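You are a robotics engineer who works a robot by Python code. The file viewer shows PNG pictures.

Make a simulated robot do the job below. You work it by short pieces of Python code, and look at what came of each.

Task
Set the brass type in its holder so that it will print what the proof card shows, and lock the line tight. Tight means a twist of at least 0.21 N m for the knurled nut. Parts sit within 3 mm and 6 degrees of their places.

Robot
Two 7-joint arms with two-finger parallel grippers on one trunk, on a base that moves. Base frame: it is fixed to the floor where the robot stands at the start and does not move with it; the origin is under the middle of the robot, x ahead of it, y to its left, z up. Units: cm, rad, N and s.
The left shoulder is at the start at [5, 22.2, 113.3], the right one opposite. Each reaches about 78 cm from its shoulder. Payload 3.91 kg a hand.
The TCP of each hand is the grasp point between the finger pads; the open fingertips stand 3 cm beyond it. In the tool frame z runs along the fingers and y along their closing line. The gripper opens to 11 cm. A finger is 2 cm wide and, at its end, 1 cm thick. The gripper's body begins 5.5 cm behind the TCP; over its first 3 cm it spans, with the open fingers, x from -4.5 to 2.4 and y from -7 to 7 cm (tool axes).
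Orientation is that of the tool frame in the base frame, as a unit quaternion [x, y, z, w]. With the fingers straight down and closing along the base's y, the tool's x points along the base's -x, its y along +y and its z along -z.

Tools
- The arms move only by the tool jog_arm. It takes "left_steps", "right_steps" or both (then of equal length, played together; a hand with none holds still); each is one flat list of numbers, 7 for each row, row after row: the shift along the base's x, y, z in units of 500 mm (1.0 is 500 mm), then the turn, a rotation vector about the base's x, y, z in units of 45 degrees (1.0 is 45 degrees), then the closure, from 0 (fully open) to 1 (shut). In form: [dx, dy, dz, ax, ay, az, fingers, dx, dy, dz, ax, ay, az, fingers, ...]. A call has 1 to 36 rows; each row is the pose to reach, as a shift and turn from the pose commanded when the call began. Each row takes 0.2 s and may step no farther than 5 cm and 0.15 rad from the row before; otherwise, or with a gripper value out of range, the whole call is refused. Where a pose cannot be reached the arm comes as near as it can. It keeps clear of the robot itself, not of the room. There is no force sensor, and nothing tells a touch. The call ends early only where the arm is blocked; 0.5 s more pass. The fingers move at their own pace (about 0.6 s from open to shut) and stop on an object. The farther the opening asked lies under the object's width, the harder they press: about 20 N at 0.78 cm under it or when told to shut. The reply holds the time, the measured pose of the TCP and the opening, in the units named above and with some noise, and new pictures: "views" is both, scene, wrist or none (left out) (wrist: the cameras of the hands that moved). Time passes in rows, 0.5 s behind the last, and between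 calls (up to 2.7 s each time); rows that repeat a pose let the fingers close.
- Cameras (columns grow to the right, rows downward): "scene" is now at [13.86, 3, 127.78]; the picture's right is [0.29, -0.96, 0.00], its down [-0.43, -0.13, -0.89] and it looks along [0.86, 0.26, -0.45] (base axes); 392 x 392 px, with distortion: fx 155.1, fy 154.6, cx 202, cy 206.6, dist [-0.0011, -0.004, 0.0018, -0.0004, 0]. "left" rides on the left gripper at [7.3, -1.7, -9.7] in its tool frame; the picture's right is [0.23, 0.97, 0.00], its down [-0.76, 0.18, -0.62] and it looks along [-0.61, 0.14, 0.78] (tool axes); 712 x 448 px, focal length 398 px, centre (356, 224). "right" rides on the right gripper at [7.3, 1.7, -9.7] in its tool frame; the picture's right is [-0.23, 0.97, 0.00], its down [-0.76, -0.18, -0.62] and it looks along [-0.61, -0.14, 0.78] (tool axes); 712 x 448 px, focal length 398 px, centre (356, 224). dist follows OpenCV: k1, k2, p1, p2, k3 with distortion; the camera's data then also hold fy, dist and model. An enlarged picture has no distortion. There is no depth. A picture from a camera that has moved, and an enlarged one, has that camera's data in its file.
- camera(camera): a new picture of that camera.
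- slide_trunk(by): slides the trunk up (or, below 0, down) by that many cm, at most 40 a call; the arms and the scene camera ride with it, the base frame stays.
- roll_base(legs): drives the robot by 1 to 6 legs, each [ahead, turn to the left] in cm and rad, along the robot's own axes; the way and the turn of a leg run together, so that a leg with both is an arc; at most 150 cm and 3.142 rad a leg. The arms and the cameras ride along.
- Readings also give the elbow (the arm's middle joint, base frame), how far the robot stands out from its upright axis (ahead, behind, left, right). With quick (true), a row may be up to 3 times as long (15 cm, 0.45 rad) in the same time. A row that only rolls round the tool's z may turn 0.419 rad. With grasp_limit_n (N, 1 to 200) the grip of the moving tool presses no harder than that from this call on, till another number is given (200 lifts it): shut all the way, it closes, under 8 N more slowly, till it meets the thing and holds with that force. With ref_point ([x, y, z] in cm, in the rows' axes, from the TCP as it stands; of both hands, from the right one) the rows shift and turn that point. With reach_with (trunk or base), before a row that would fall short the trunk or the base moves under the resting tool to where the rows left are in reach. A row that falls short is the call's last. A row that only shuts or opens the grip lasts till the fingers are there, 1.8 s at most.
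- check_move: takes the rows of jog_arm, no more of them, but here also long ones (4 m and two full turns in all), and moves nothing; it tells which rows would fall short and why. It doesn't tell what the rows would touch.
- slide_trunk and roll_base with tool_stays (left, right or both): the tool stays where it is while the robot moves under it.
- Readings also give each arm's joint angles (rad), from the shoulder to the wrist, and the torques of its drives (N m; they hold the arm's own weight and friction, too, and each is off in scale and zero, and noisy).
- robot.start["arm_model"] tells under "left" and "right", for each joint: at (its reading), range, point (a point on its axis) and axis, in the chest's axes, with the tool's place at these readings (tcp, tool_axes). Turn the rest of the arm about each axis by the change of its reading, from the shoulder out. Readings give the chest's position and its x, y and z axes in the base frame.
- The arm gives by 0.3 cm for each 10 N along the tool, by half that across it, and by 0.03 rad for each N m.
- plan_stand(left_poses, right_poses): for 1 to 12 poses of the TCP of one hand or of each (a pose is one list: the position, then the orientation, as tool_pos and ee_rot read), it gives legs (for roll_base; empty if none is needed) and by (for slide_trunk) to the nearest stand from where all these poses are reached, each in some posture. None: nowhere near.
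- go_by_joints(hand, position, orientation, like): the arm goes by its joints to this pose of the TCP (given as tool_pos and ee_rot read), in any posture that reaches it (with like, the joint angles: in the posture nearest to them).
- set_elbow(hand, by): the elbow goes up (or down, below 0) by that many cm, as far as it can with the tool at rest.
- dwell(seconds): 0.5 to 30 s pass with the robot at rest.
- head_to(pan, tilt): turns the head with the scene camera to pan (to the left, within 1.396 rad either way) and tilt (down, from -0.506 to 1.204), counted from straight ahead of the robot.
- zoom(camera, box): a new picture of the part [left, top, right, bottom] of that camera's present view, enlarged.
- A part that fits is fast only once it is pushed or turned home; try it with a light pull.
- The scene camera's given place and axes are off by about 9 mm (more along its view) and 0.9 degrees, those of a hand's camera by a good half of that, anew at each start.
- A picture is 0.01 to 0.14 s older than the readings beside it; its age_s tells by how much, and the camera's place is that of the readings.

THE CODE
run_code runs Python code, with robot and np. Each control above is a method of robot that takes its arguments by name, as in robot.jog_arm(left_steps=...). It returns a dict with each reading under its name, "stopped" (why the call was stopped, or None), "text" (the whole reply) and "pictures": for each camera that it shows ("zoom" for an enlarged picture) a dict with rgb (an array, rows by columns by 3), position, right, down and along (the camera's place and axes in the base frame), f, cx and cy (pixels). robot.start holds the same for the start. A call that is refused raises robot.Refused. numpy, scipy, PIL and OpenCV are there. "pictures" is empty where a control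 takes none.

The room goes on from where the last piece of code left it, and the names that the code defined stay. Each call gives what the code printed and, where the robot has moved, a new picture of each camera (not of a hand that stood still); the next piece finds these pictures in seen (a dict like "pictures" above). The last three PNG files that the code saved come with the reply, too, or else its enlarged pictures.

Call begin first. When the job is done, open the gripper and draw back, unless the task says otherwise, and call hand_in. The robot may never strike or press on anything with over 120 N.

Request:
begin()

```text
The code runs in /workdir/runs/start0.
t: 0.0
left_tool_pos: [35.74, 45.85, 110.14]
left_ee_rot: [0.0, 1.0, 0.0, 0.0]
left_gripper_width: 11.01
left_joint angles: [-0.045, 1.955, 0.234, 1.691, 1.976, -1.695, 0.201]
left_joint torques: [5.59, 10.49, 6.32, -2.0, -0.12, -0.02, 0.02]
left_elbow: [7.53, 49.85, 124.73]
right_tool_pos: [40.29, 3.1, 107.4]
right_ee_rot: [-0.001, 1.0, 0.0, 0.0]
right_gripper_width: 10.97
right_joint angles: [1.759, 0.134, -1.37, 1.517, -1.391, 1.803, -1.719]
right_joint torques: [12.61, 0.69, 6.29, -1.44, 0.01, 0.03, -0.04]
right_elbow: [33.99, -24.46, 119.02]
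trunk travel left (down, up): [-37.5, 10.7]
robot x, y, heading: [-0.12, 0.2, -0.001]
stands out: [44.7, 29.3, 56.0, 30.2]
chest position: [0.02, -0.05, 113.28]
chest axes: [[1.0, 0.0, 0.0], [0.0, 1.0, 0.0], [0.0, 0.0, 1.0]]
head pan, tilt: [0.295, 0.464]
at 0 s; pictures: scene, right, left
```

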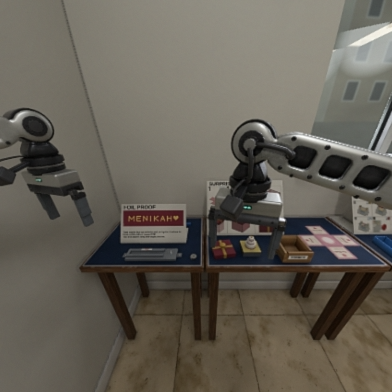

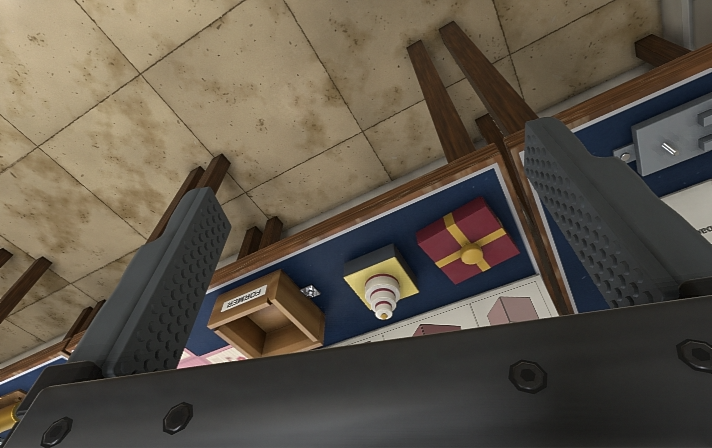

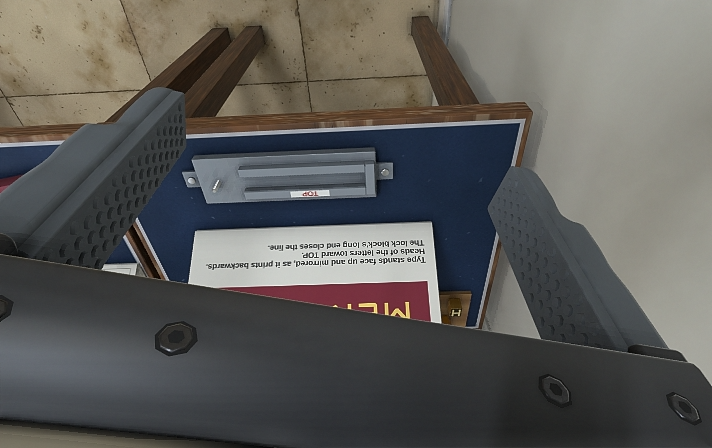

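```python
import json
print(robot.start.keys())
for k,v in robot.start.items():
    if k not in ('pictures','text'): print(k, v)
for k,p in robot.start['pictures'].items():
    print(k,{a:b for a,b in p.items() if a!='rgb'})
r=robot.zoom(camera='scene',box=[95,180,225,290])
from PIL import Image
Image.fromarray(r['pictures']['zoom']['rgb']).save('a.png')
print(r['text'])
r=robot.zoom(camera='left',box=[160,110,500,340])
Image.fromarray(r['pictures']['zoom']['rgb'][::-1,::-1]).save('b.png')
print(r['pictures']['zoom']['rgb'].shape)
```

```text
dict_keys(['stopped', 'text', 't', 'left_tool_pos', 'left_ee_rot', 'left_gripper_width', 'left_joint angles', 'left_joint torques', 'left_elbow', 'right_tool_pos', 'right_ee_rot', 'right_gripper_width', 'right_joint angles', 'right_joint torques', 'right_elbow', 'trunk travel left (down, up)', 'robot x, y, heading', 'stands out', 'chest position', 'chest axes', 'head pan, tilt', 'pictures', 'arm_model'])
stopped None
t 0.0
left_tool_pos [35.74, 45.85, 110.14]
left_ee_rot [0.0, 1.0, 0.0, 0.0]
left_gripper_width 11.01
left_joint angles [-0.045, 1.955, 0.234, 1.691, 1.976, -1.695, 0.201]
left_joint torques [5.59, 10.49, 6.32, -2.0, -0.12, -0.02, 0.02]
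left_elbow [7.53, 49.85, 124.73]
right_tool_pos [40.29, 3.1, 107.4]
right_ee_rot [-0.001, 1.0, 0.0, 0.0]
right_gripper_width 10.97
right_joint angles [1.759, 0.134, -1.37, 1.517, -1.391, 1.803, -1.719]
right_joint torques [12.61, 0.69, 6.29, -1.44, 0.01, 0.03, -0.04]
right_elbow [33.99, -24.46, 119.02]
trunk travel left (down, up) [-37.5, 10.7]
robot x, y, heading [-0.12, 0.2, -0.001]
stands out [44.7, 29.3, 56.0, 30.2]
chest position [0.02, -0.05, 113.28]
chest axes [[1.0, 0.0, 0.0], [0.0, 1.0, 0.0], [0.0, 0.0, 1.0]]
head pan, tilt [0.295, 0.464]
arm_model {'left': {'at': [-0.04625, 1.95407, 0.23387, 1.69035, 1.97659, -1.69524, 0.20036], 'range': [[-1.15192, 2.96706], [-0.40143, 2.56563], [-2.56563, 2.56563], [0.03491, 2.51327], [-2.86234, 2.86234], [-2.00713, 2.00713], [-3.00197, 3.00197]], 'point': [[5.0, 15.78, 0.0], [5.0, 22.22, 0.0], [5.15, 30.5, 3.34], [7.48, 49.65, 11.46], [16.71, 49.66, 13.38], [35.76, 45.81, 15.81], [35.76, 45.8, 10.31]], 'axis': [[0.0, -1.0, 0.0], [0.9989, 0.0, -0.0462], [-0.0173, -0.9274, -0.3736], [0.1898, 0.3638, -0.9119], [-0.9726, 0.1967, -0.124], [-0.1983, -0.9801, 0.0005], [0.0003, 0.0005, 1.0]], 'slides': [False, False, False, False, False, False, False], 'tcp': [35.75, 45.8, -3.19], 'tool_axes': [[-1.0, -0.0009, 0.0003], [-0.0009, 1.0, -0.0005], [-0.0003, -0.0005, -1.0]]}, 'right': {'at': [1.75999, 0.13439, -1.37061, 1.51687, -1.39068, 1.80275, -1.7188], 'range': [[-1.15192, 2.96706], [-0.40143, 2.56563], [-2.56563, 2.56563], [0.03491, 2.51327], [-2.86234, 2.86234], [-2.00713, 2.00713], [-3.00197, 3.00197]], 'point': [[5.0, -15.78, 0.0], [5.0, -22.22, 0.0], [13.69, -23.42, 1.66], [34.15, -24.27, 5.99], [37.41, -15.77, 8.45], [40.22, 3.08, 12.95], [40.22, 3.08, 7.45]], 'axis': [[0.0, -1.0, 0.0], [0.1881, 0.0, -0.9821], [0.9733, -0.134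, 0.1864], [-0.2106, -0.1971, 0.9575], [0.1439, 0.9626, 0.2297], [-0.989, 0.1478, 0.0], [0.0, -0.0001, -1.0]], 'slides': [False, False, False, False, False, False, False], 'tcp': [40.22, 3.08, -6.05], 'tool_axes': [[-1.0, 0.0003, 0.0], [0.0003, 1.0, -0.0001], [0.0, -0.0001, -1.0]]}}
scene {'position': array([ 13.86,   3.  , 127.78]), 'right': array([ 0.2908, -0.9568,  0.    ]), 'down': array([-0.4288, -0.1304, -0.8939]), 'along': array([ 0.8553,  0.26  , -0.4482]), 'f': 155.1, 'cx': 202.0, 'cy': 206.6, 'fy': 154.6, 'dist': array([-0.0011, -0.004 ,  0.0018, -0.0004,  0.    ]), 'model': 'radial', 'age_s': 0.034}
right {'position': array([ 32.87,   4.66, 117.05]), 'right': array([ 2.273e-01,  9.739e-01, -1.000e-04]), 'down': array([ 0.7622, -0.1778,  0.6225]), 'along': array([ 0.6062, -0.1416, -0.7826]), 'f': 398.4, 'cx': 356.0, 'cy': 224.0, 'age_s': 0.05}
left {'position': array([ 28.49,  44.08, 119.85]), 'right': array([-2.285e-01,  9.736e-01,  7.000e-04]), 'down': array([0.7621, 0.1785, 0.6224]), 'along': array([ 0.6058,  0.1429, -0.7827]), 'f': 398.4, 'cx': 356.0, 'cy': 224.0, 'age_s': 0.04}
3.01 times; it has an f, cx and cy of its own
(448, 712, 3)
at 0 s; pictures: a.png, b.png
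```

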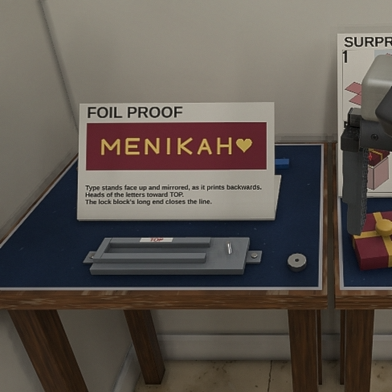

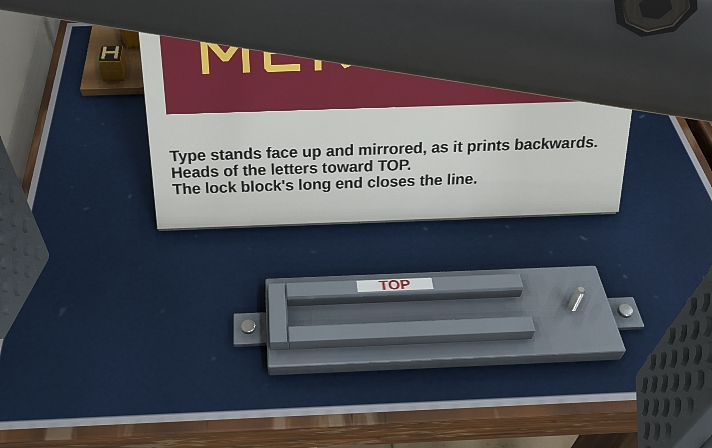

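```python
import numpy as np, cv2
from scipy.spatial.transform import Rotation as Rot
np.set_printoptions(precision=3,suppress=True,linewidth=150)
def ray(p,u,v):
    fy=p.get('fy',p['f'])
    x=(u-p['cx'])/p['f']; y=(v-p['cy'])/fy
    d=np.array(p['along'])+x*np.array(p['right'])+y*np.array(p['down'])
    return np.array(p['position'],float), d/np.linalg.norm(d)
def onz(p,u,v,z):
    o,d=ray(p,u,v); return o+d*(z-o[2])/d[2]
def proj(p,X):
    q=np.array(X,float)-p['position']; z=q@p['along']
    return np.array([p['cx']+p['f']*(q@p['right'])/z, p['cy']+p.get('fy',p['f'])*(q@p['down'])/z])
def tri(obs):
    A=np.zeros((3,3));b=np.zeros(3);R=[]
    for p,u,v in obs:
        o,d=ray(p,u,v);M=np.eye(3)-np.outer(d,d);A+=M;b+=M@o;R.append((o,M))
    X=np.linalg.solve(A,b)
    return X,[round(float(np.linalg.norm(M@(X-o))),2) for o,M in R]
S0=robot.start['pictures']
zs=robot.zoom(camera='scene',box=[95,180,225,290])['pictures']['zoom']
L=S0['left'];Rr=S0['right']
print('stud top',tri([(zs,229,244),(L,215,191),(Rr,662,145)]))
print('screw r',tri([(zs,255,255),(L,191,180),(Rr,625,156)]))
print('screw l',tri([(zs,91,255),(L,386,172)]))
print('card bl',tri([(zs,77,220),(L,431,222)]))
print('card br',tri([(zs,275,220),(L,194,230)]))
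print('table fl',tri([(S0['scene'],80,266),(L,527,102)]))
r=robot.zoom(camera='scene',box=[150,195,215,260])
Image.fromarray(r['pictures']['zoom']['rgb']).save('a.png')
```

```text
stud top (array([60.902, 32.739, 77.391]), [1.0, 0.6, 0.41])
screw r (array([61.547, 29.186, 75.989]), [1.05, 1.1, 0.62])
screw l (array([55.336, 54.065, 74.356]), [0.99, 0.99])
card bl (array([62.466, 63.235, 73.503]), [0.85, 0.85])
card br (array([70.996, 29.177, 74.823]), [0.87, 0.87])
table fl (array([42.303, 66.103, 76.334]), [1.66, 1.66])
at 0 s; pictures: a.png
```

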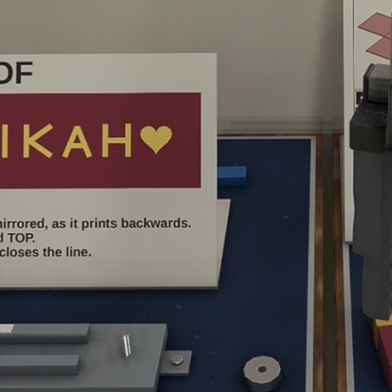

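```python
def save(p,name,flip=False,scale=1):
    a=p['rgb'] if isinstance(p,dict) else p
    if flip:a=a[::-1,::-1]
    im=Image.fromarray(np.ascontiguousarray(a))
    if scale!=1: im=im.resize((int(im.width*scale),int(im.height*scale)),Image.LANCZOS)
    im.save(name)
r=robot.head_to(pan=1.0,tilt=0.9); H1=r['pictures']['scene']; save(H1,'a.png',scale=2)
r=robot.head_to(pan=0.4,tilt=1.0); H2=r['pictures']['scene']; save(H2,'b.png',scale=2)
print(r['text'])
```

```text
t: 2.9
left_tool_pos: [35.74, 45.85, 110.14]
left_ee_rot: [-0.001, 1.0, 0.0, 0.0]
left_gripper_width: 11.01
left_joint angles: [-0.045, 1.955, 0.234, 1.691, 1.976, -1.695, 0.201]
left_joint torques: [5.52, 10.5, 6.27, -2.0, -0.11, -0.01, 0.03]
left_elbow: [7.61, 49.85, 125.15]
right_tool_pos: [40.29, 3.1, 107.4]
right_ee_rot: [-0.001, 1.0, 0.0, 0.0]
right_gripper_width: 10.97
right_joint angles: [1.759, 0.134, -1.37, 1.517, -1.391, 1.803, -1.719]
right_joint torques: [12.73, 0.58, 6.18, -1.31, 0.02, 0.0, -0.04]
right_elbow: [33.99, -24.46, 119.02]
trunk travel left (down, up): [-37.5, 10.7]
robot x, y, heading: [-0.12, 0.2, -0.001]
stands out: [44.7, 29.3, 56.0, 30.2]
chest position: [0.02, -0.05, 113.28]
chest axes: [[1.0, 0.0, 0.0], [0.0, 1.0, 0.0], [0.0, 0.0, 1.0]]
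head pan, tilt: [0.398, 0.998]
at 3 s; pictures: scene, a.png, b.png
```

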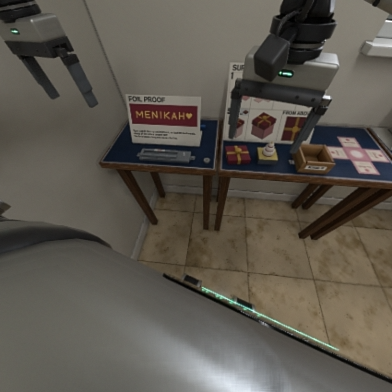

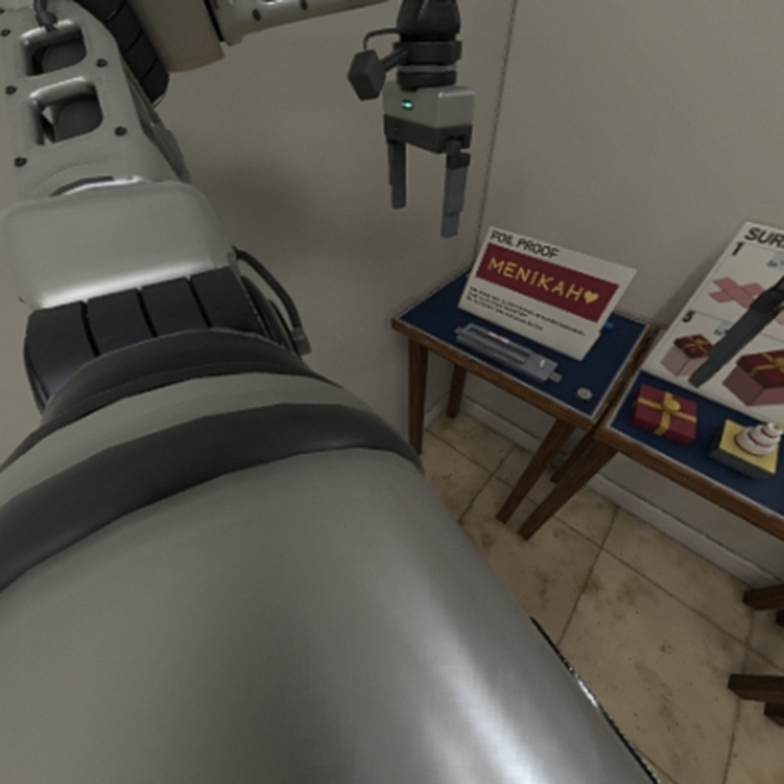

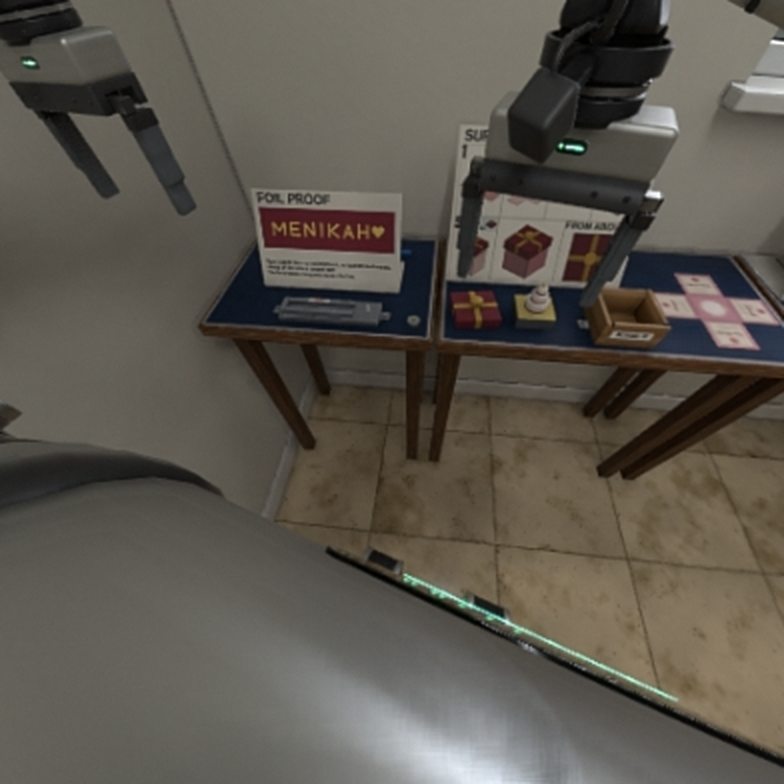

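```python
for n,(u,v) in {'wl1':(276,520),'wl2':(304,440),'corner':(322,388),'back':(590,408),'back2':(780,424),'legFL':(309,449),'legFR':(413,460)}.items():
    print(n,onz(H2,u/2,v/2,0))
for n,(u,v) in {'FL':(200,327),'FR':(432,342),'BR':(438,238),'BL':(252,240),'nut':(413,321),'F2':(780,366)}.items():
    print(n,onz(H2,u/2,v/2,75))
for n,(u,v) in {'FL':(527,102),'F':(200,118),'L':(478,328)}.items():
    print(n,onz(L,u,v,75))
print('card TL',tri([(zs,79,103),(H2,251/2,188/2),(H1,492/2,227/2)]))
for z in (85,90,93,96):print(onz(zs,79,103,z),onz(zs,274,101,z))
```

```text
wl1 [19.642 60.095  0.   ]
wl2 [53.592 69.27   0.   ]
corner [82.029 77.057  0.   ]
back [121.13  -46.865   0.   ]
back2 [ 145.756 -128.362    0.   ]
legFL [50.633 64.801  0.   ]
legFR [63.446 20.806  0.   ]
FL [43.026 65.938 75.   ]
FR [58.729 16.467 75.   ]
BR [99.05  29.309 75.   ]
BL [77.313 78.206 75.   ]
nut [63.347 22.739 75.   ]
F2 [ 79.758 -51.196  75.   ]
FL [41.136 67.41  75.   ]
F [51.776 30.566 75.   ]
L [81.641 79.354 75.   ]
card TL (array([73.9  , 67.6  , 91.129]), [0.2, 0.37, 0.33])
[83.997 78.141 85.   ] [96.899 39.076 85.   ]
[75.8   69.359 90.   ] [87.194 34.86  90.   ]
[70.881 64.09  93.   ] [81.37 32.33 93.  ]
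[65.963 58.82  96.   ] [75.547 29.8   96.   ]
at 3 s; pictures: none, as the robot has not moved
```

```python
ST={'r':r}
GR={'left':0.0,'right':0.0}
def upd(r):
    if 'left_tool_pos' in r: ST['r']=r
    return r
def pose(h):
    r=ST['r']; return np.array(r[h+'_tool_pos'],float), Rot.from_quat(r[h+'_ee_rot'])
def brief(r=None):
    r=r or ST['r']
    for h in('left','right'):
        print(h,r[h+'_tool_pos'],r[h+'_ee_rot'],'w',r[h+'_gripper_width'],'elb',r[h+'_elbow'],'q',r[h+'_joint angles'])
    print('t',r['t'],'base',r['robot x, y, heading'],'out',r['stands out'],'chest',r['chest position'],'stopped',r['stopped'])
def mkrows(dp,rv,g,step=3.0,astep=0.12,n=None):
    dp=np.array(dp,float);rv=np.array(rv,float)
    n=n or max(1,int(np.ceil(max(np.linalg.norm(dp)/step,np.linalg.norm(rv)/astep))))
    rows=[]
    for i in range(1,n+1):
        rows+=list(dp*i/n/50)+list(rv*i/n/(np.pi/4))+[g]
    return [float(x) for x in rows]
def rel(h,dp,rv=(0,0,0),g=None,step=3.0,astep=0.12,n=None,**kw):
    if g is not None: GR[h]=g
    r=upd(robot.jog_arm(**{h+'_steps':mkrows(dp,rv,GR[h],step,astep,n)},**kw))
    if r['stopped']: print('STOPPED',r['stopped'])
    return r
def to(h,p=None,R=None,**kw):
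    p0,R0=pose(h)
    dp=np.zeros(3) if p is None else np.array(p,float)-p0
    rv=np.zeros(3) if R is None else (R*R0.inv()).as_rotvec()
    return rel(h,dp,rv,**kw)
def Rdown(yaw): return Rot.from_rotvec([0,0,yaw])*Rot.from_quat([0,1,0,0])
AM=robot.start['arm_model']
def fk(h,q,chest=None):
    m=AM[h];pts=np.array(m['point']+[m['tcp']],float);ax=np.array(m['axis'],float);ax/=np.linalg.norm(ax,axis=1)[:,None]
    R=Rot.from_matrix(np.array(m['tool_axes']).T)
    for i in range(7):
        Q=Rot.from_rotvec(ax[i]*(q[i]-m['at'][i]))
        pts[i+1:]=pts[i]+Q.apply(pts[i+1:]-pts[i]); 
        if i<6: ax[i+1:]=Q.apply(ax[i+1:])
        R=Q*R
    if chest is not None:
        c,C=chest; pts=c+C.apply(pts);R=C*R;ax=C.apply(ax)
    return pts,R,ax
def chest(r=None):
    r=r or ST['r']; return np.array(r['chest position']),Rot.from_matrix(np.array(r['chest axes']).T)
to('right',[36,-20,112]); brief()
to('left',[36,26,114]); brief()
print(fk('left',ST['r']['left_joint angles'],chest())[0])
```

```text
left [35.74, 45.86, 110.14] [-0.001, 1.0, 0.0, 0.0] w 11.01 elb [7.62, 49.68, 124.56] q [-0.045, 1.955, 0.234, 1.689, 1.977, -1.696, 0.201]
right [35.89, -20.12, 111.8] [-0.001, 1.0, 0.001, 0.0] w 10.97 elb [22.8, -44.44, 122.23] q [2.028, 0.904, -1.499, 1.974, -1.127, 1.843, -1.998]
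t 4.9 base [-0.12, 0.2, -0.001] out [40.4, 29.3, 56.1, 50.5] chest [0.03, -0.04, 113.25] stopped None
left [36.01, 25.86, 113.9] [-0.001, 1.0, 0.001, 0.0] w 11.01 elb [12.47, 42.76, 133.43] q [-0.281, 2.342, 0.616, 1.92, 2.33, -1.504, 0.677]
right [35.85, -20.11, 111.78] [-0.001, 1.0, 0.0, 0.0] w 10.97 elb [23.2, -44.21, 122.18] q [2.028, 0.902, -1.497, 1.976, -1.127, 1.845, -1.997]
t 6.8 base [-0.12, 0.2, -0.001] out [40.8, 29.3, 50.2, 50.5] chest [0.02, -0.04, 113.26] stopped None
[[  5.018  15.74  113.258]
 [  5.018  22.18  113.258]
 [  6.74   28.581 119.241]
 [ 12.57   42.717 133.533]
 [ 20.725  38.045 134.282]
 [ 35.979  25.831 132.957]
 [ 35.978  25.835 127.457]
 [ 35.975  25.868 113.957]]
at 7 s; pictures: scene, right, left
```

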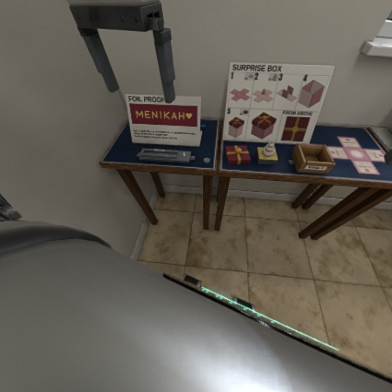

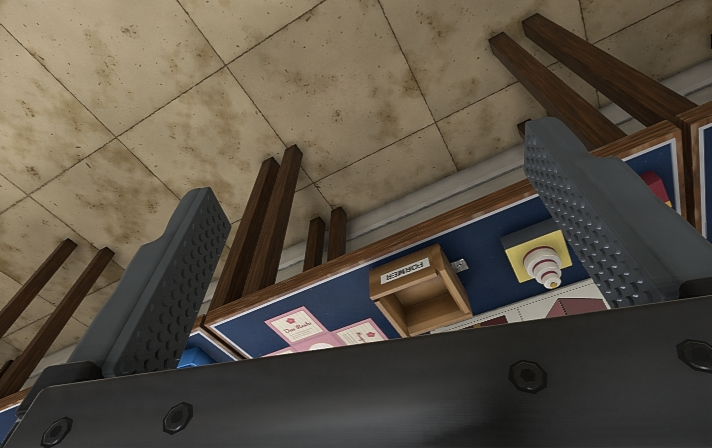

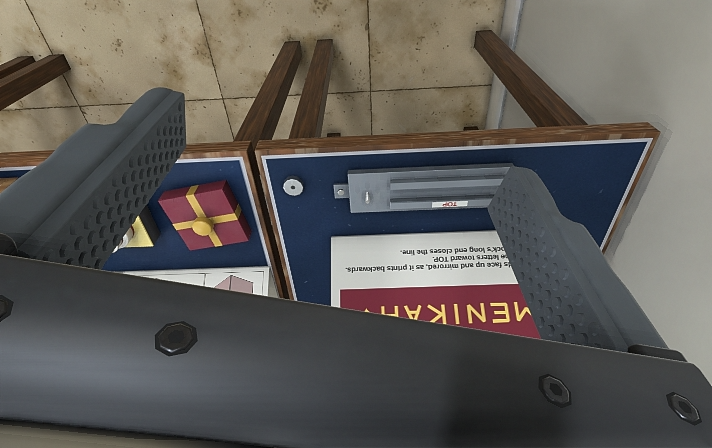

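```python
r=upd(robot.roll_base(legs=[[0,-0.1],[22,0],[0,0.385]])); brief()
r=upd(robot.head_to(pan=0.4,tilt=0.75)); H3=r['pictures']['scene']; save(H3,'a.png',scale=2)
```

```text
left [48.91, 32.66, 113.96] [-0.142, 0.99, 0.0, 0.0] w 11.01 elb [21.95, 42.49, 133.35] q [-0.281, 2.34, 0.614, 1.92, 2.332, -1.503, 0.675]
right [61.99, -11.45, 111.88] [-0.141, 0.99, 0.0, 0.0] w 10.97 elb [56.15, -38.33, 121.97] q [2.026, 0.901, -1.497, 1.972, -1.129, 1.845, -1.997]
t 10.2 base [21.87, -2.21, 0.287] out [40.7, 29.3, 50.2, 50.5] chest [21.7, -2.26, 113.31] stopped None
at 11 s; pictures: scene, right, left, a.png
```

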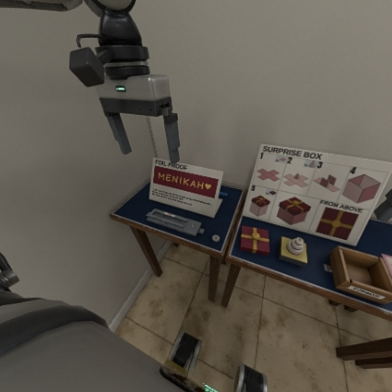

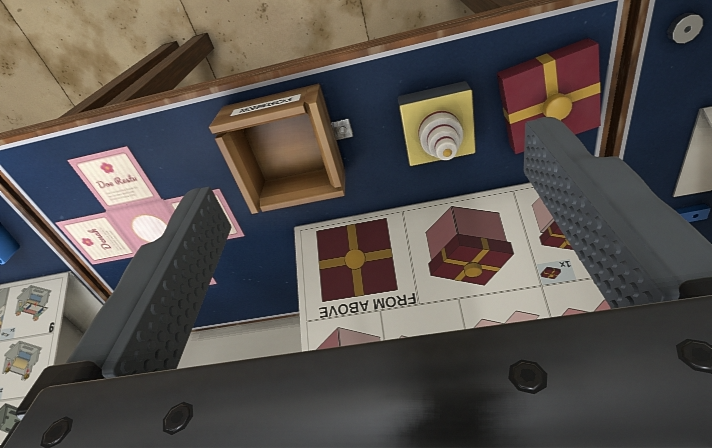

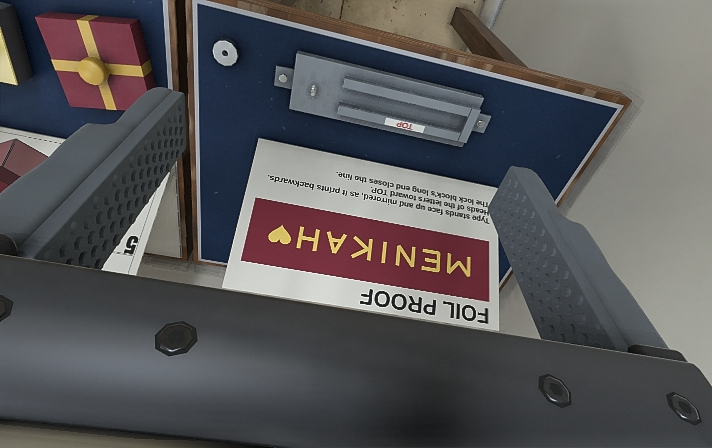

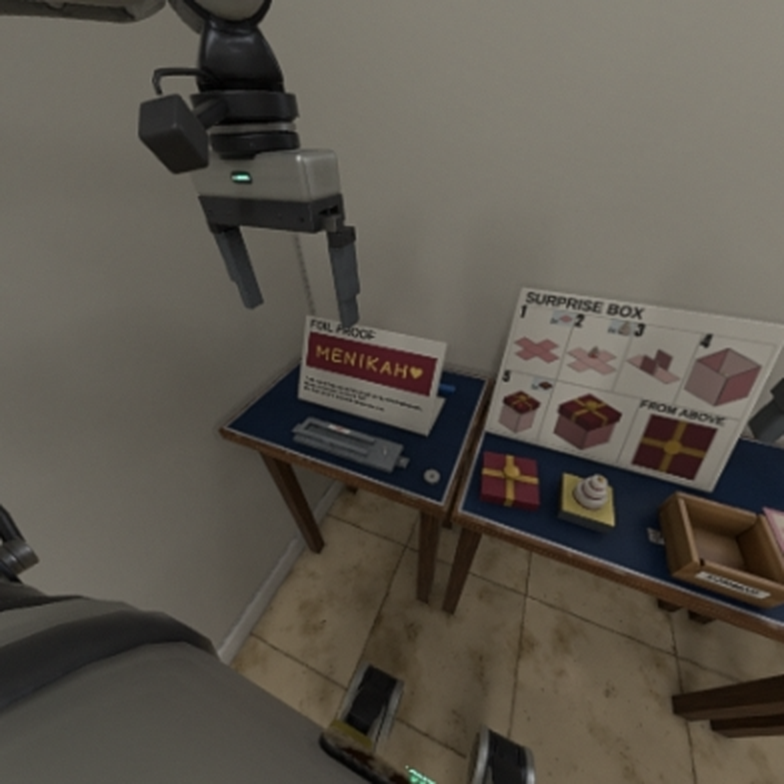

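```python
TH=0.29
RT=Rot.from_rotvec([0,0,TH])
def T2B(p): return RT.apply(np.array(p,float))
def B2T(p): return RT.inv().apply(np.array(p,float))
L3=seen['left']
for n,o in {'card bl':[(L,431,222),(L3,490,201)],'card br':[(L,194,230),(L3,258,138)],'screw r':[(L,191,180),(L3,283,78)],'screw l':[(L,386,172),(L3,482,124)],'FL':[(L,527,102),(L3,632,97)],
   'TL':[(zs,79,103),(H2,251/2,188/2),(H1,492/2,227/2),(H3,306/2,317/2),(L3,499,331)],'TR':[(zs,274,101),(H2,402/2,194/2),(H3,447/2,342/2),(L3,222,288)]}.items():
    X,e=tri(o);print(n,B2T(X),e)
print('hand',B2T(pose('left')[0]),'elb',B2T(ST['r']['left_elbow']),'base',B2T(ST['r']['chest position']))
p=T2B([76,20,118]); R=Rot.from_rotvec(T2B([0,0.3,0]))*Rdown(TH)
p0,R0=pose('left')
print(robot.check_move(left_steps=mkrows(p-p0,(R*R0.inv()).as_rotvec(),0))['text'])
```

```text
card bl [78.743 43.648 72.472] [0.79, 0.79]
card br [75.505  8.271 74.72 ] [0.07, 0.07]
screw r [66.748 10.719 75.067] [0.0, 0.0]
screw l [66.777 36.393 75.506] [0.02, 0.02]
FL [59.192 53.205 74.715] [0.4, 0.4]
TL [85.754 41.48  92.96 ] [0.56, 0.37, 0.28, 0.33, 0.87]
TR [85.899  8.047 93.136] [0.65, 0.34, 0.44, 0.67]
hand [ 56.3    17.377 113.93 ] elb [ 33.184  34.439 133.35 ] base [ 20.137  -8.336 113.31 ]
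left hand would fall short: row 5, 6, 7 (row 5: joint 2, 6 at its end (1 is at the shoulder); short by 0.8 cm and 0.017 rad; the last pose is in reach with the trunk moved by 10.0 cm; with reach_with the robot looks for a place from which the rows are in reach)
at 11 s; pictures: scene
```

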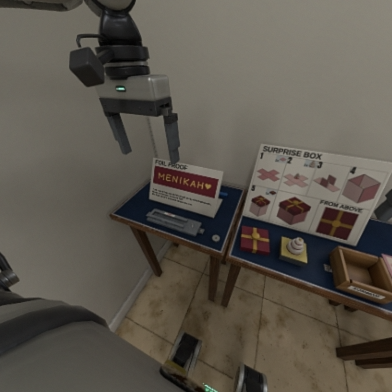

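```python
upd(robot.slide_trunk(by=8))
p=T2B([76,20,116]); R=Rot.from_rotvec(T2B([0,0.15,0]))*Rdown(TH)
p0,R0=pose('left')
c=robot.check_move(left_steps=mkrows(p-p0,(R*R0.inv()).as_rotvec(),0));print(c['text'],c.keys())
if 'short' not in c['text']:
    to('left',p,R);brief();print('elb',B2T(ST['r']['left_elbow']))
```

```text
left hand would fall short: row 7 (row 7: joint 1, 2 at its end (1 is at the shoulder); short by 1.8 cm and 0.017 rad; another posture of the arm reaches the last pose; with reach_with the robot looks for a place from which the rows are in reach) dict_keys(['stopped', 'text', 'left hand would fall short', 'pictures'])
at 13 s; pictures: scene, right, left
```

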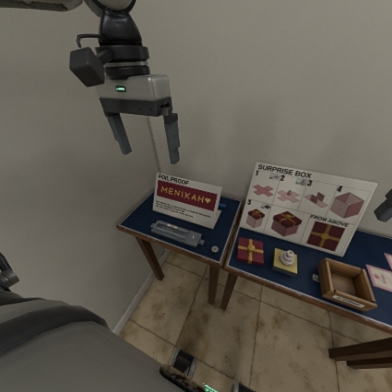

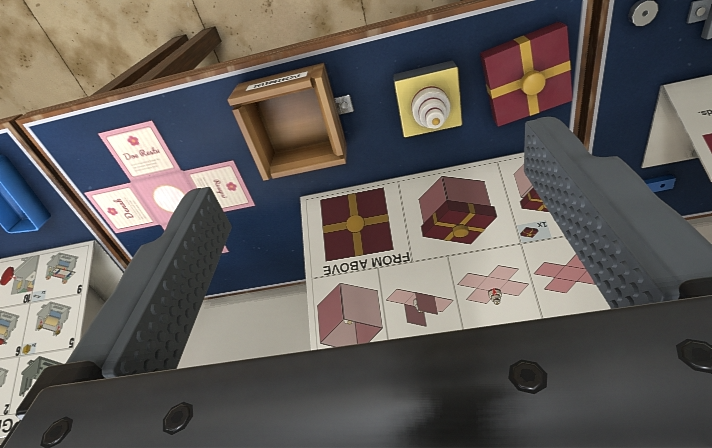

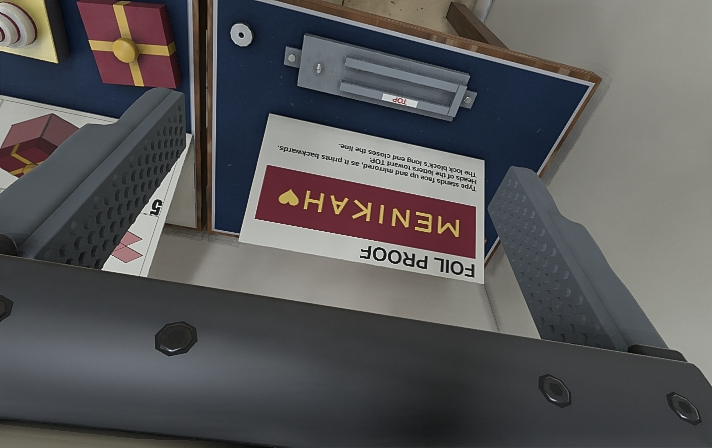

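```python
from scipy.optimize import least_squares
def mkfk(h):
    m=AM[h];P=np.array(m['point']+[m['tcp']],float);A=np.array(m['axis'],float);A/=np.linalg.norm(A,axis=1)[:,None]
    R0=Rot.from_matrix(np.array(m['tool_axes']).T).as_matrix();at=np.array(m['at'])
    K=[np.array([[0,-a[2],a[1]],[a[2],0,-a[0]],[-a[1],a[0],0]]) for a in A];K2=[k@k for k in K]
    def f(q):
        R=np.eye(3);t=np.zeros(3);out=np.zeros((8,3));ax=np.zeros((7,3))
        for i in range(7):
            out[i]=R@P[i]+t;ax[i]=R@A[i]
            d=q[i]-at[i];Q=np.eye(3)+np.sin(d)*K[i]+(1-np.cos(d))*K2[i]
            t=t+R@(P[i]-Q@P[i]);R=R@Q
        out[7]=R@P[7]+t
        return out,R@R0,ax
    return f
FK={h:mkfk(h) for h in('left','right')}
def ik(h,p,R,q0,ch=None,wreg=0.0,margin=0.03):
    c,C=ch or chest();pl=C.inv().apply(np.array(p)-c);Rl=(C.inv()*R).as_matrix()
    rg=np.array(AM[h]['range']);lo=rg[:,0]+margin;hi=rg[:,1]-margin
    q=np.clip(np.array(q0,float),lo,hi)
    for it in range(80):
        P,M,ax=FK[h](q)
        e=np.r_[pl-P[7],20*cv2.Rodrigues(Rl@M.T)[0].ravel()]
        if np.linalg.norm(e)<0.01:break
        J=np.vstack([np.cross(ax,P[7]-P[:7]).T,20*ax.T])
        for _ in range(2):
            dq=J.T@np.linalg.solve(J@J.T+np.eye(6)*1.0,e)
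            blk=((q<=lo+1e-6)&(dq<0))|((q>=hi-1e-6)&(dq>0))
            if not blk.any():break
            J[:,blk]=0
        m=np.abs(dq).max()
        if m>0.4:dq*=0.4/m
        q=np.clip(q+dq,lo,hi)
    return q,np.linalg.norm(e)
def ptsT(h,q,ch=None):
    c,C=ch or chest();return B2T(c+C.apply(FK[h](q)[0]))
def sols(h,p,R,ch=None,n=40,seed=0):
    rg=np.array(AM[h]['range']);rs=np.random.RandomState(seed);out=[]
    for i in range(n):
        q,e=ik(h,p,R,rs.uniform(rg[:,0],rg[:,1]),ch)
        if e<0.05: out.append((min((q-rg[:,0]).min(),(rg[:,1]-q).min()),q))
    out.sort(key=lambda x:-x[0]);return out
def RTool(yaw=0,pitch=0,roll=0):
    # yaw about z in table frame (0: camera toward robot); pitch>0: fingers point forward(+a); roll>0: fingers point left
    return RT*Rot.from_rotvec([roll,0,0])*Rot.from_rotvec([0,-pitch,0])*Rot.from_rotvec([0,0,yaw])*Rot.from_quat([0,1,0,0])
for p,R in [([88,22,108],RTool(np.pi,0.6)),([84,22,110],RTool(-np.pi/2,0.3)),([78,20,116],RTool(0,0))]:
    print(p)
    for m,q in sols('left',T2B(p),R)[:8]: print(round(m,2),q,ptsT('left',q)[3])
```

```text
[88, 22, 108]
0.86 [ 1.511  0.672 -1.355  1.061 -1.932  1.147  0.416] [ 49.997  30.799 120.159]
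0.69 [ 1.769  0.664 -1.872  1.062 -1.604  0.942  0.464] [ 49.772  30.622 125.475]
0.28 [ 1.52   0.674 -1.374  1.062  1.221 -1.14  -2.722] [ 49.979  30.836 120.344]
0.23 [ 1.154 -0.08   0.479  1.062 -0.311 -1.536  2.775] [ 53.315  12.308 110.793]
0.22 [ 1.219 -0.177  0.691  1.061  2.636  1.489 -0.476] [ 53.633   9.779 112.489]
0.2 [ 1.207 -0.163  0.656  1.061  2.667  1.498 -0.459] [ 53.589  10.155 112.182]
0.19 [ 1.323  0.606 -0.956  1.061  0.954 -1.296 -2.81 ] [ 50.405  29.4   116.105]
0.17 [ 1.967 -0.23   2.315  1.063 -1.813 -0.786  2.337] [ 52.947   8.423 131.287]
[84, 22, 110]
0.53 [ 1.623  0.612 -1.397  0.941 -1.753  1.476  1.896] [ 50.941  29.279 122.887]
0.47 [ 1.557  0.599 -1.247  0.941  1.278 -1.532 -1.26 ] [ 51.167  28.986 121.495]
0.39 [ 1.457  0.559 -1.005  0.941 -2.05   1.621  1.846] [ 51.587  28.118 119.307]
0.38 [ 1.965  0.547 -2.187  0.941 -1.148  1.176  1.859] [ 50.193  27.885 130.234]
0.32 [ 1.391  0.515 -0.827  0.941  0.946 -1.684 -1.335] [ 51.931  27.154 117.768]
0.24 [ 1.361 -0.158  0.738  0.94   2.423  1.767  1.106] [ 54.653  10.395 116.492]
0.23 [ 1.304  0.42  -0.54   0.941  0.686 -1.777 -1.422] [ 52.55   24.965 115.578]
0.23 [ 1.3    0.414 -0.526  0.941 -2.469  1.781  1.714] [ 52.583  24.833 115.483]
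[78, 20, 116]
0.2 [ 1.879  0.546 -1.692  0.879 -1.393  1.769 -2.801] [ 50.798  27.538 128.992]
0.2 [ 1.897  0.544 -1.736  0.879 -1.359  1.753 -2.804] [ 50.699  27.493 129.386]
0.16 [ 2.025  0.506 -2.055  0.879 -1.111  1.639 -2.845] [ 50.065  26.671 132.171]
0.16 [ 2.066 -0.245  2.167  0.879  0.916  1.558  2.665] [ 51.673   8.179 134.147]
0.16 [ 2.028  0.505 -2.062  0.879 -1.106  1.636 -2.846] [ 50.054  26.647 132.225]
0.15 [ 2.035  0.502 -2.081  0.879 -1.091  1.63  -2.849] [ 50.02   26.571 132.386]
0.11 [ 2.1    0.462 -2.264  0.879 -0.94   1.568 -2.888] [ 49.725  25.671 133.91 ]
0.08 [ 1.691 -0.294  1.243  0.879  1.717  1.923  2.569] [ 54.123   6.964 125.342]
at 13 s; pictures: none, as the robot has not moved
```

```python
r=upd(robot.head_to(pan=-1.39,tilt=0.5)); save(r['pictures']['scene'],'a.png',scale=2)
r=upd(robot.head_to(pan=-0.7,tilt=0.7)); save(r['pictures']['scene'],'b.png',scale=2)
```

```text
at 17 s; pictures: scene, a.png, b.png
```

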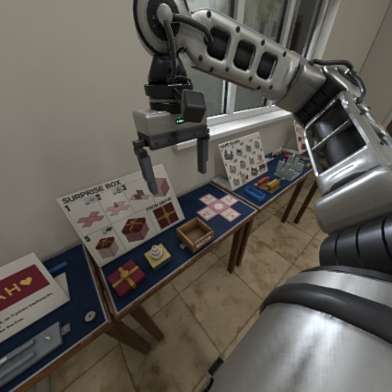

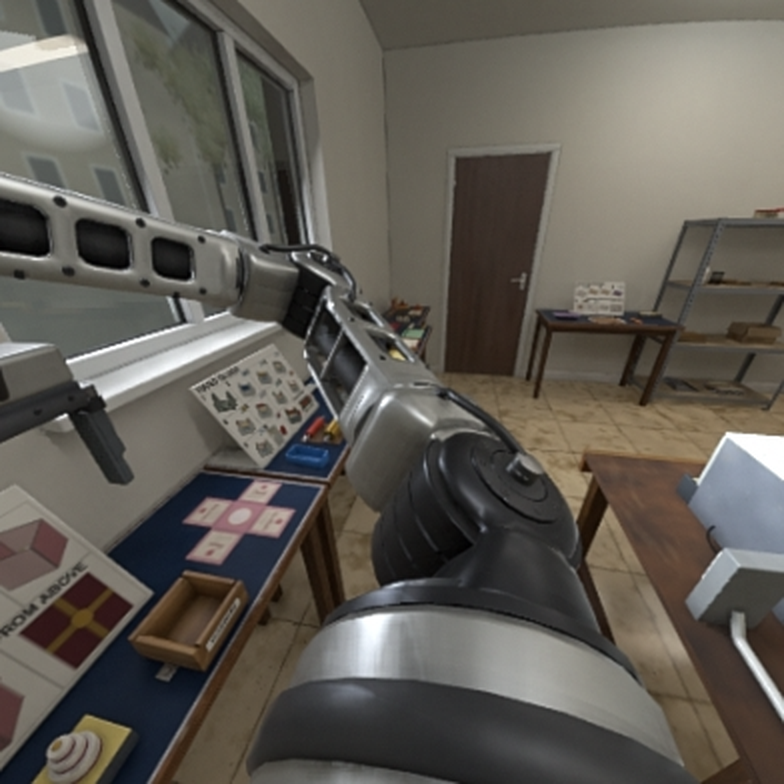

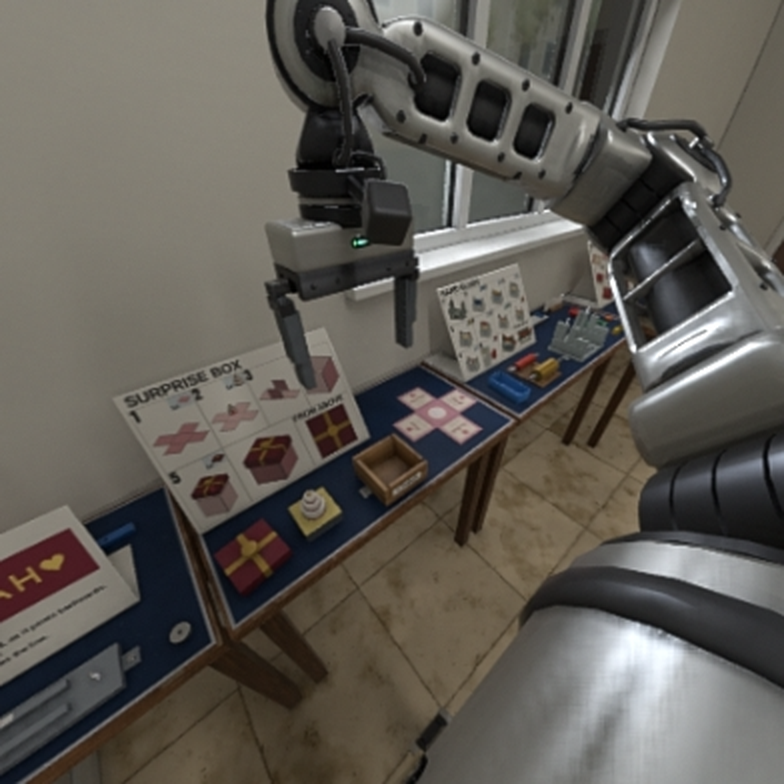

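```python
r=upd(robot.head_to(pan=-1.39,tilt=0.5));Hs=r['pictures']['scene']
print(B2T(onz(Hs,585/2,455/2,75)),B2T(onz(Hs,735/2,765/2,75)))
r=upd(robot.head_to(pan=0.8,tilt=0.6))
q0=np.array(ST['r']['left_joint angles'])
c,C=chest(); ch2=(c,Rot.from_rotvec([0,0,-0.5])*C)
pg=c+ch2[1].apply([45,22,-3]); Rg=Rot.from_rotvec([0,0,-0.5])*RTool(np.pi,0.6)
for m,q in sols('left',pg,Rg,ch2)[:3]:
    print(m,q)
q=sols('left',pg,Rg,ch2)[0][1]
for s in np.linspace(0,1,9):
    P=ptsT('left',q0+s*(q-q0),ch2);print(round(s,2),P[3],P[5],P[7])
```

```text
[ -17.629 -109.354   75.   ] [-14.474 -39.35   75.   ]
0.31245529948800055 [ 1.602  0.984 -1.129  2.13  -1.855  1.695  1.065]
0.24150564505909156 [ 1.491  0.948 -0.994  2.13   1.244 -1.766 -2.1  ]
0.20158640806271277 [-0.396  2.364  0.636  2.13   1.681 -0.948 -2.012]
0.0 [ 51.926  23.071 141.513] [ 64.25   -3.031 141.021] [ 64.241  -3.066 122.021]
0.12 [ 49.366  28.568 138.604] [ 65.32    4.67  141.393] [ 76.304   0.309 126.516]
0.25 [ 47.998  32.508 134.139] [ 65.863  10.536 139.751] [ 82.344   3.144 133.858]
0.38 [ 48.177  34.564 128.994] [ 66.408  13.618 136.886] [ 81.571   2.444 139.384]
0.5 [ 49.927  34.641 124.167] [ 67.047  13.561 133.962] [ 75.842  -2.142 140.051]
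0.62 [ 52.925  32.886 120.597] [ 67.388  10.671 132.03 ] [ 68.401  -8.08  134.923]
0.75 [ 56.565  29.657 118.986] [ 66.775   5.782 131.603] [ 63.62  -12.067 125.905]
0.88 [ 60.069  25.456 119.687] [ 64.642  -0.015 132.481] [ 64.818 -12.641 118.284]
1.0 [ 62.634  20.842 122.64 ] [ 60.855  -5.682 133.897] [ 70.279 -10.828 118.222]
at 21 s; pictures: scene
```

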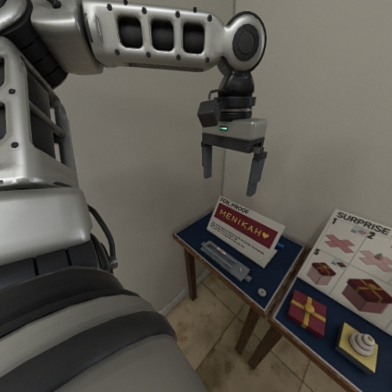

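```python
r=upd(robot.roll_base(legs=[[6,0],[0,-0.5]])); brief()
c,C=chest()
pg=c+C.apply([45,22,-3]); Rg=C*RT.inv()*RTool(np.pi,0.6)
q,e=ik('left',pg,Rg,[1.602,0.984,-1.129,2.13,-1.855,1.695,1.065]);print(q,e)
r=upd(robot.go_by_joints(hand='left',position=list(pg),orientation=list(Rg.as_quat()),like=list(q)));brief()
print(ptsT('left',r['left_joint angles']))
```

```text
left [68.18, 17.25, 121.99] [0.106, 0.994, 0.0, 0.001] w 11.01 elb [48.81, 38.73, 141.42] q [-0.279, 2.342, 0.614, 1.916, 2.334, -1.506, 0.674]
right [58.48, -27.88, 119.82] [0.107, 0.994, 0.0, -0.001] w 10.97 elb [40.23, -48.65, 130.35] q [2.028, 0.899, -1.497, 1.97, -1.127, 1.847, -1.998]
t 23.1 base [27.5, -0.58, -0.217] out [40.8, 29.3, 50.2, 50.5] chest [27.55, -0.44, 121.15] stopped None
[ 1.601  0.986 -1.128  2.13  -1.853  1.691  1.058] 0.0009455080319180057
left [76.23, 11.53, 118.23] [0.95, -0.102, 0.292, 0.03] w 11.01 elb [59.97, 39.74, 122.03] q [1.546, 0.981, -1.08, 2.14, -1.876, 1.71, 1.052]
right [58.45, -27.89, 119.81] [0.107, 0.994, 0.0, -0.001] w 10.97 elb [40.86, -48.77, 130.46] q [2.018, 0.906, -1.503, 1.981, -1.138, 1.836, -1.997]
t 29.2 base [27.5, -0.58, -0.217] out [47.4, 29.3, 52.8, 50.6] chest [27.72, -0.42, 121.68] stopped None
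[[ 38.444   3.071 121.68 ]
 [ 41.556   8.71  121.68 ]
 [ 49.486  12.812 121.553]
 [ 68.826  20.791 122.171]
 [ 69.578  12.309 126.215]
 [ 67.042  -5.556 133.833]
 [ 69.762  -7.041 129.289]
 [ 76.424 -10.702 118.133]]
at 29 s; pictures: scene, right, left
```

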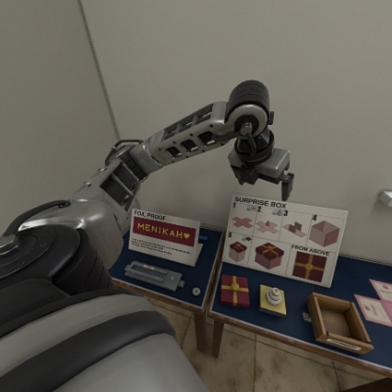

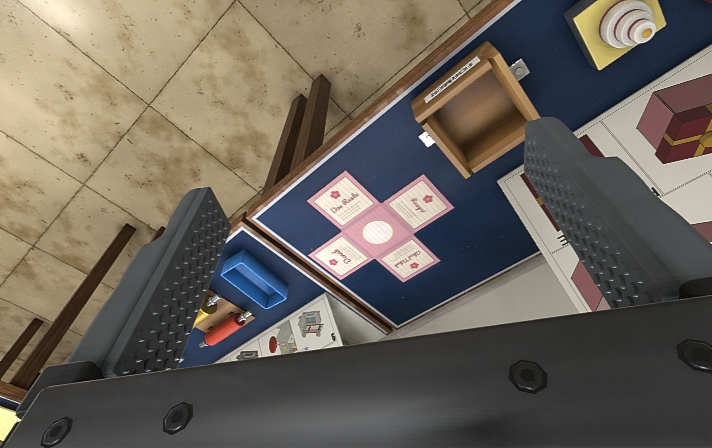

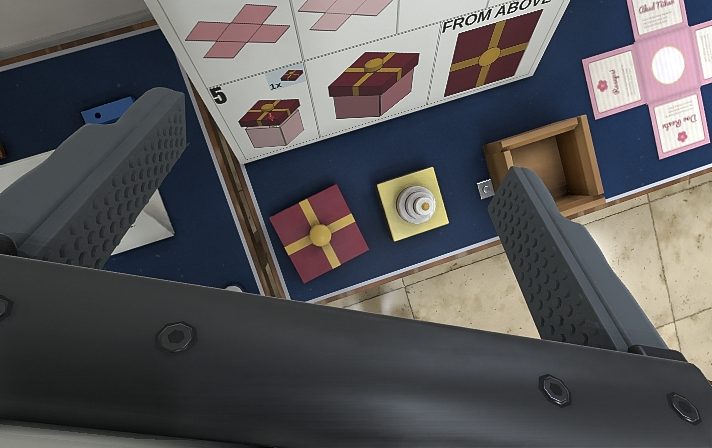

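```python
def chk(h,p,R):
    p0,R0=pose(h)
    c=robot.check_move(**{h+'_steps':mkrows(np.array(p)-p0,(R*R0.inv()).as_rotvec(),GR[h])})
    return c['text']
def bt():
    r=ST['r']
    for h in('left',):
        print(h,'T',B2T(r[h+'_tool_pos']),'w',r[h+'_gripper_width'],'elbT',B2T(r[h+'_elbow']),'q',r[h+'_joint angles'],'t',r['t'])
p=T2B([87,22,110]);R=RTool(np.pi,0.6)
t=chk('left',p,R);print(t)
to('left',p,R);bt()
```

```text
every row is in reach
left T [ 87.087  21.964 109.86 ] w 11.01 elbT [ 51.56   36.709 124.03 ] q [1.279, 1.81, -1.21, 1.89, -1.841, 1.134, 0.672] t 32.1
at 32 s; pictures: scene, left
```

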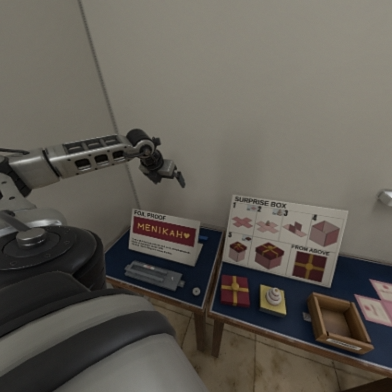

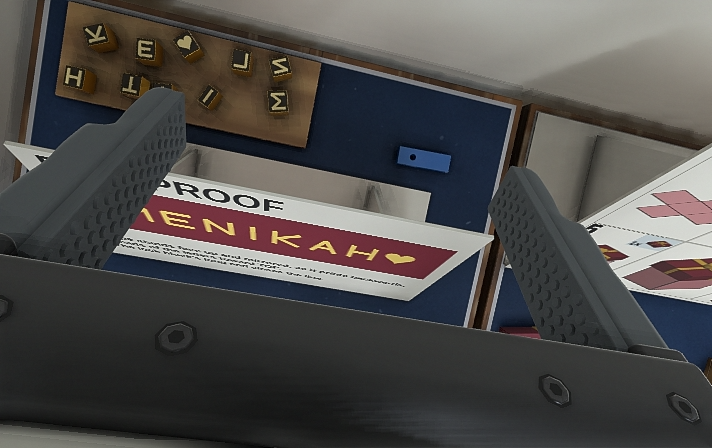

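```python
V1=seen['left']
z=robot.zoom(camera='left',box=[380,115,480,195])['pictures']['zoom'];save(z,'a.png')
to('left',T2B([89,35,104]),RTool(np.pi,0.6));bt()
V2=robot.camera(camera='left')['pictures']['left']
print(B2T(V2['position']))
```

```text
left T [ 88.943  34.862 104.1  ] w 11.01 elbT [ 49.781  37.251 123.74 ] q [1.302, 1.871, -1.477, 1.517, -1.593, 0.819, 0.195] t 33.5
[ 89.372  36.79  116.31 ]
at 33 s; pictures: scene, left, a.png
```

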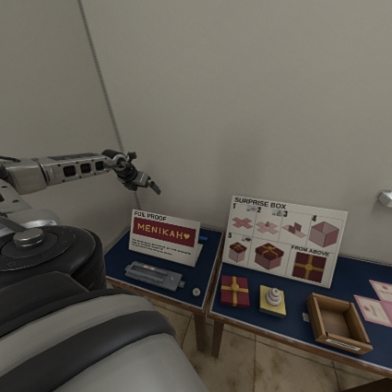

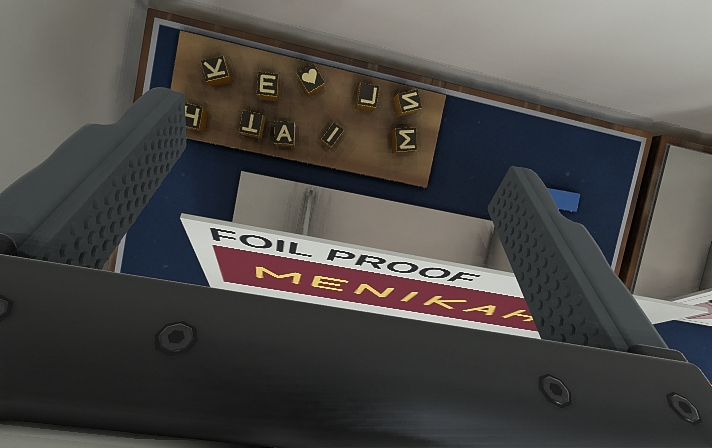

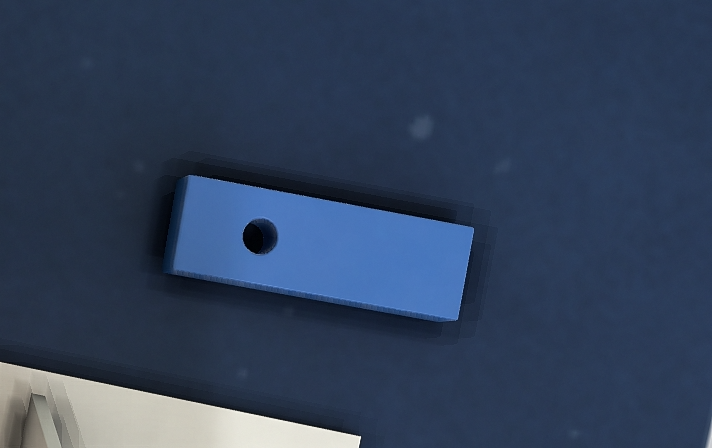

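```python
Z1=robot.zoom(camera='left',box=[170,35,310,165])['pictures']['zoom'];save(Z1,'a.png',scale=1.5)
Z2=robot.zoom(camera='left',box=[300,50,440,180])['pictures']['zoom'];save(Z2,'b.png',scale=1.5)
for n,o in {'K':[(V1,97,34),(V2,214,68)],'E':[(V1,146,49),(V2,267,84)],'heart':[(V1,186,42),(V2,310,77)],'L':[(V1,241,59),(V2,368,94)],'N':[(V1,281,65),(V2,408,101)],'M':[(V1,278,100),(V2,406,139)],'I':[(V1,208,96),(V2,332,135)],'T':[(V1,130,83),(V2,251,122)],'H':[(V1,73,77),(V2,190,115)],
 'trayBL':[(V1,70,3),(V2,181,31)],'trayBR':[(V1,321,63),(V2,445,94)],'trayFR':[(V1,305,147),(V2,427,186)],'cardTL':[(V1,3,142),(V2,181,214)],'tabBR':[(V1,524,101),(V2,653,134)]}.items():
    X,e=tri(o);print(n,B2T(X),e)
for n,(u,v) in {'tabBL':(120,9),'footBL':(241,172),'blk':(579,194)}.items(): print(n,B2T(onz(V2,u,v,74.7)))
print(B2T(onz(V1,430,192,74.9)),B2T(onz(V1,412,157,76)))
```

```text
K [99.012 46.788 77.421] [0.18, 0.18]
E [98.536 41.839 77.883] [0.16, 0.16]
heart [100.025  38.099  78.07 ] [0.2, 0.2]
L [99.632 32.487 78.153] [0.16, 0.16]
N [100.031  28.448  77.673] [0.22, 0.22]
M [96.269 28.07  78.335] [0.2, 0.2]
I [95.179 35.121 78.189] [0.18, 0.18]
T [94.744 42.553 78.589] [0.17, 0.17]
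H [94.225 47.9   78.368] [0.13, 0.13]
trayBL [102.087  50.786  75.438] [0.09, 0.09]
trayBR [101.936  24.37   75.771] [0.08, 0.08]
trayFR [92.318 24.47  76.245] [0.12, 0.12]
cardTL [86.961 43.108 93.399] [0.12, 0.12]
tabBR [103.14   -0.475  75.391] [0.16, 0.16]
tabBL [102.899  56.677  74.7  ]
footBL [90.018 43.299 74.7  ]
blk [94.797  6.377 74.7  ]
[90.289  8.723 74.9  ] [93.828 12.049 76.   ]
at 33 s; pictures: a.png, b.png
```

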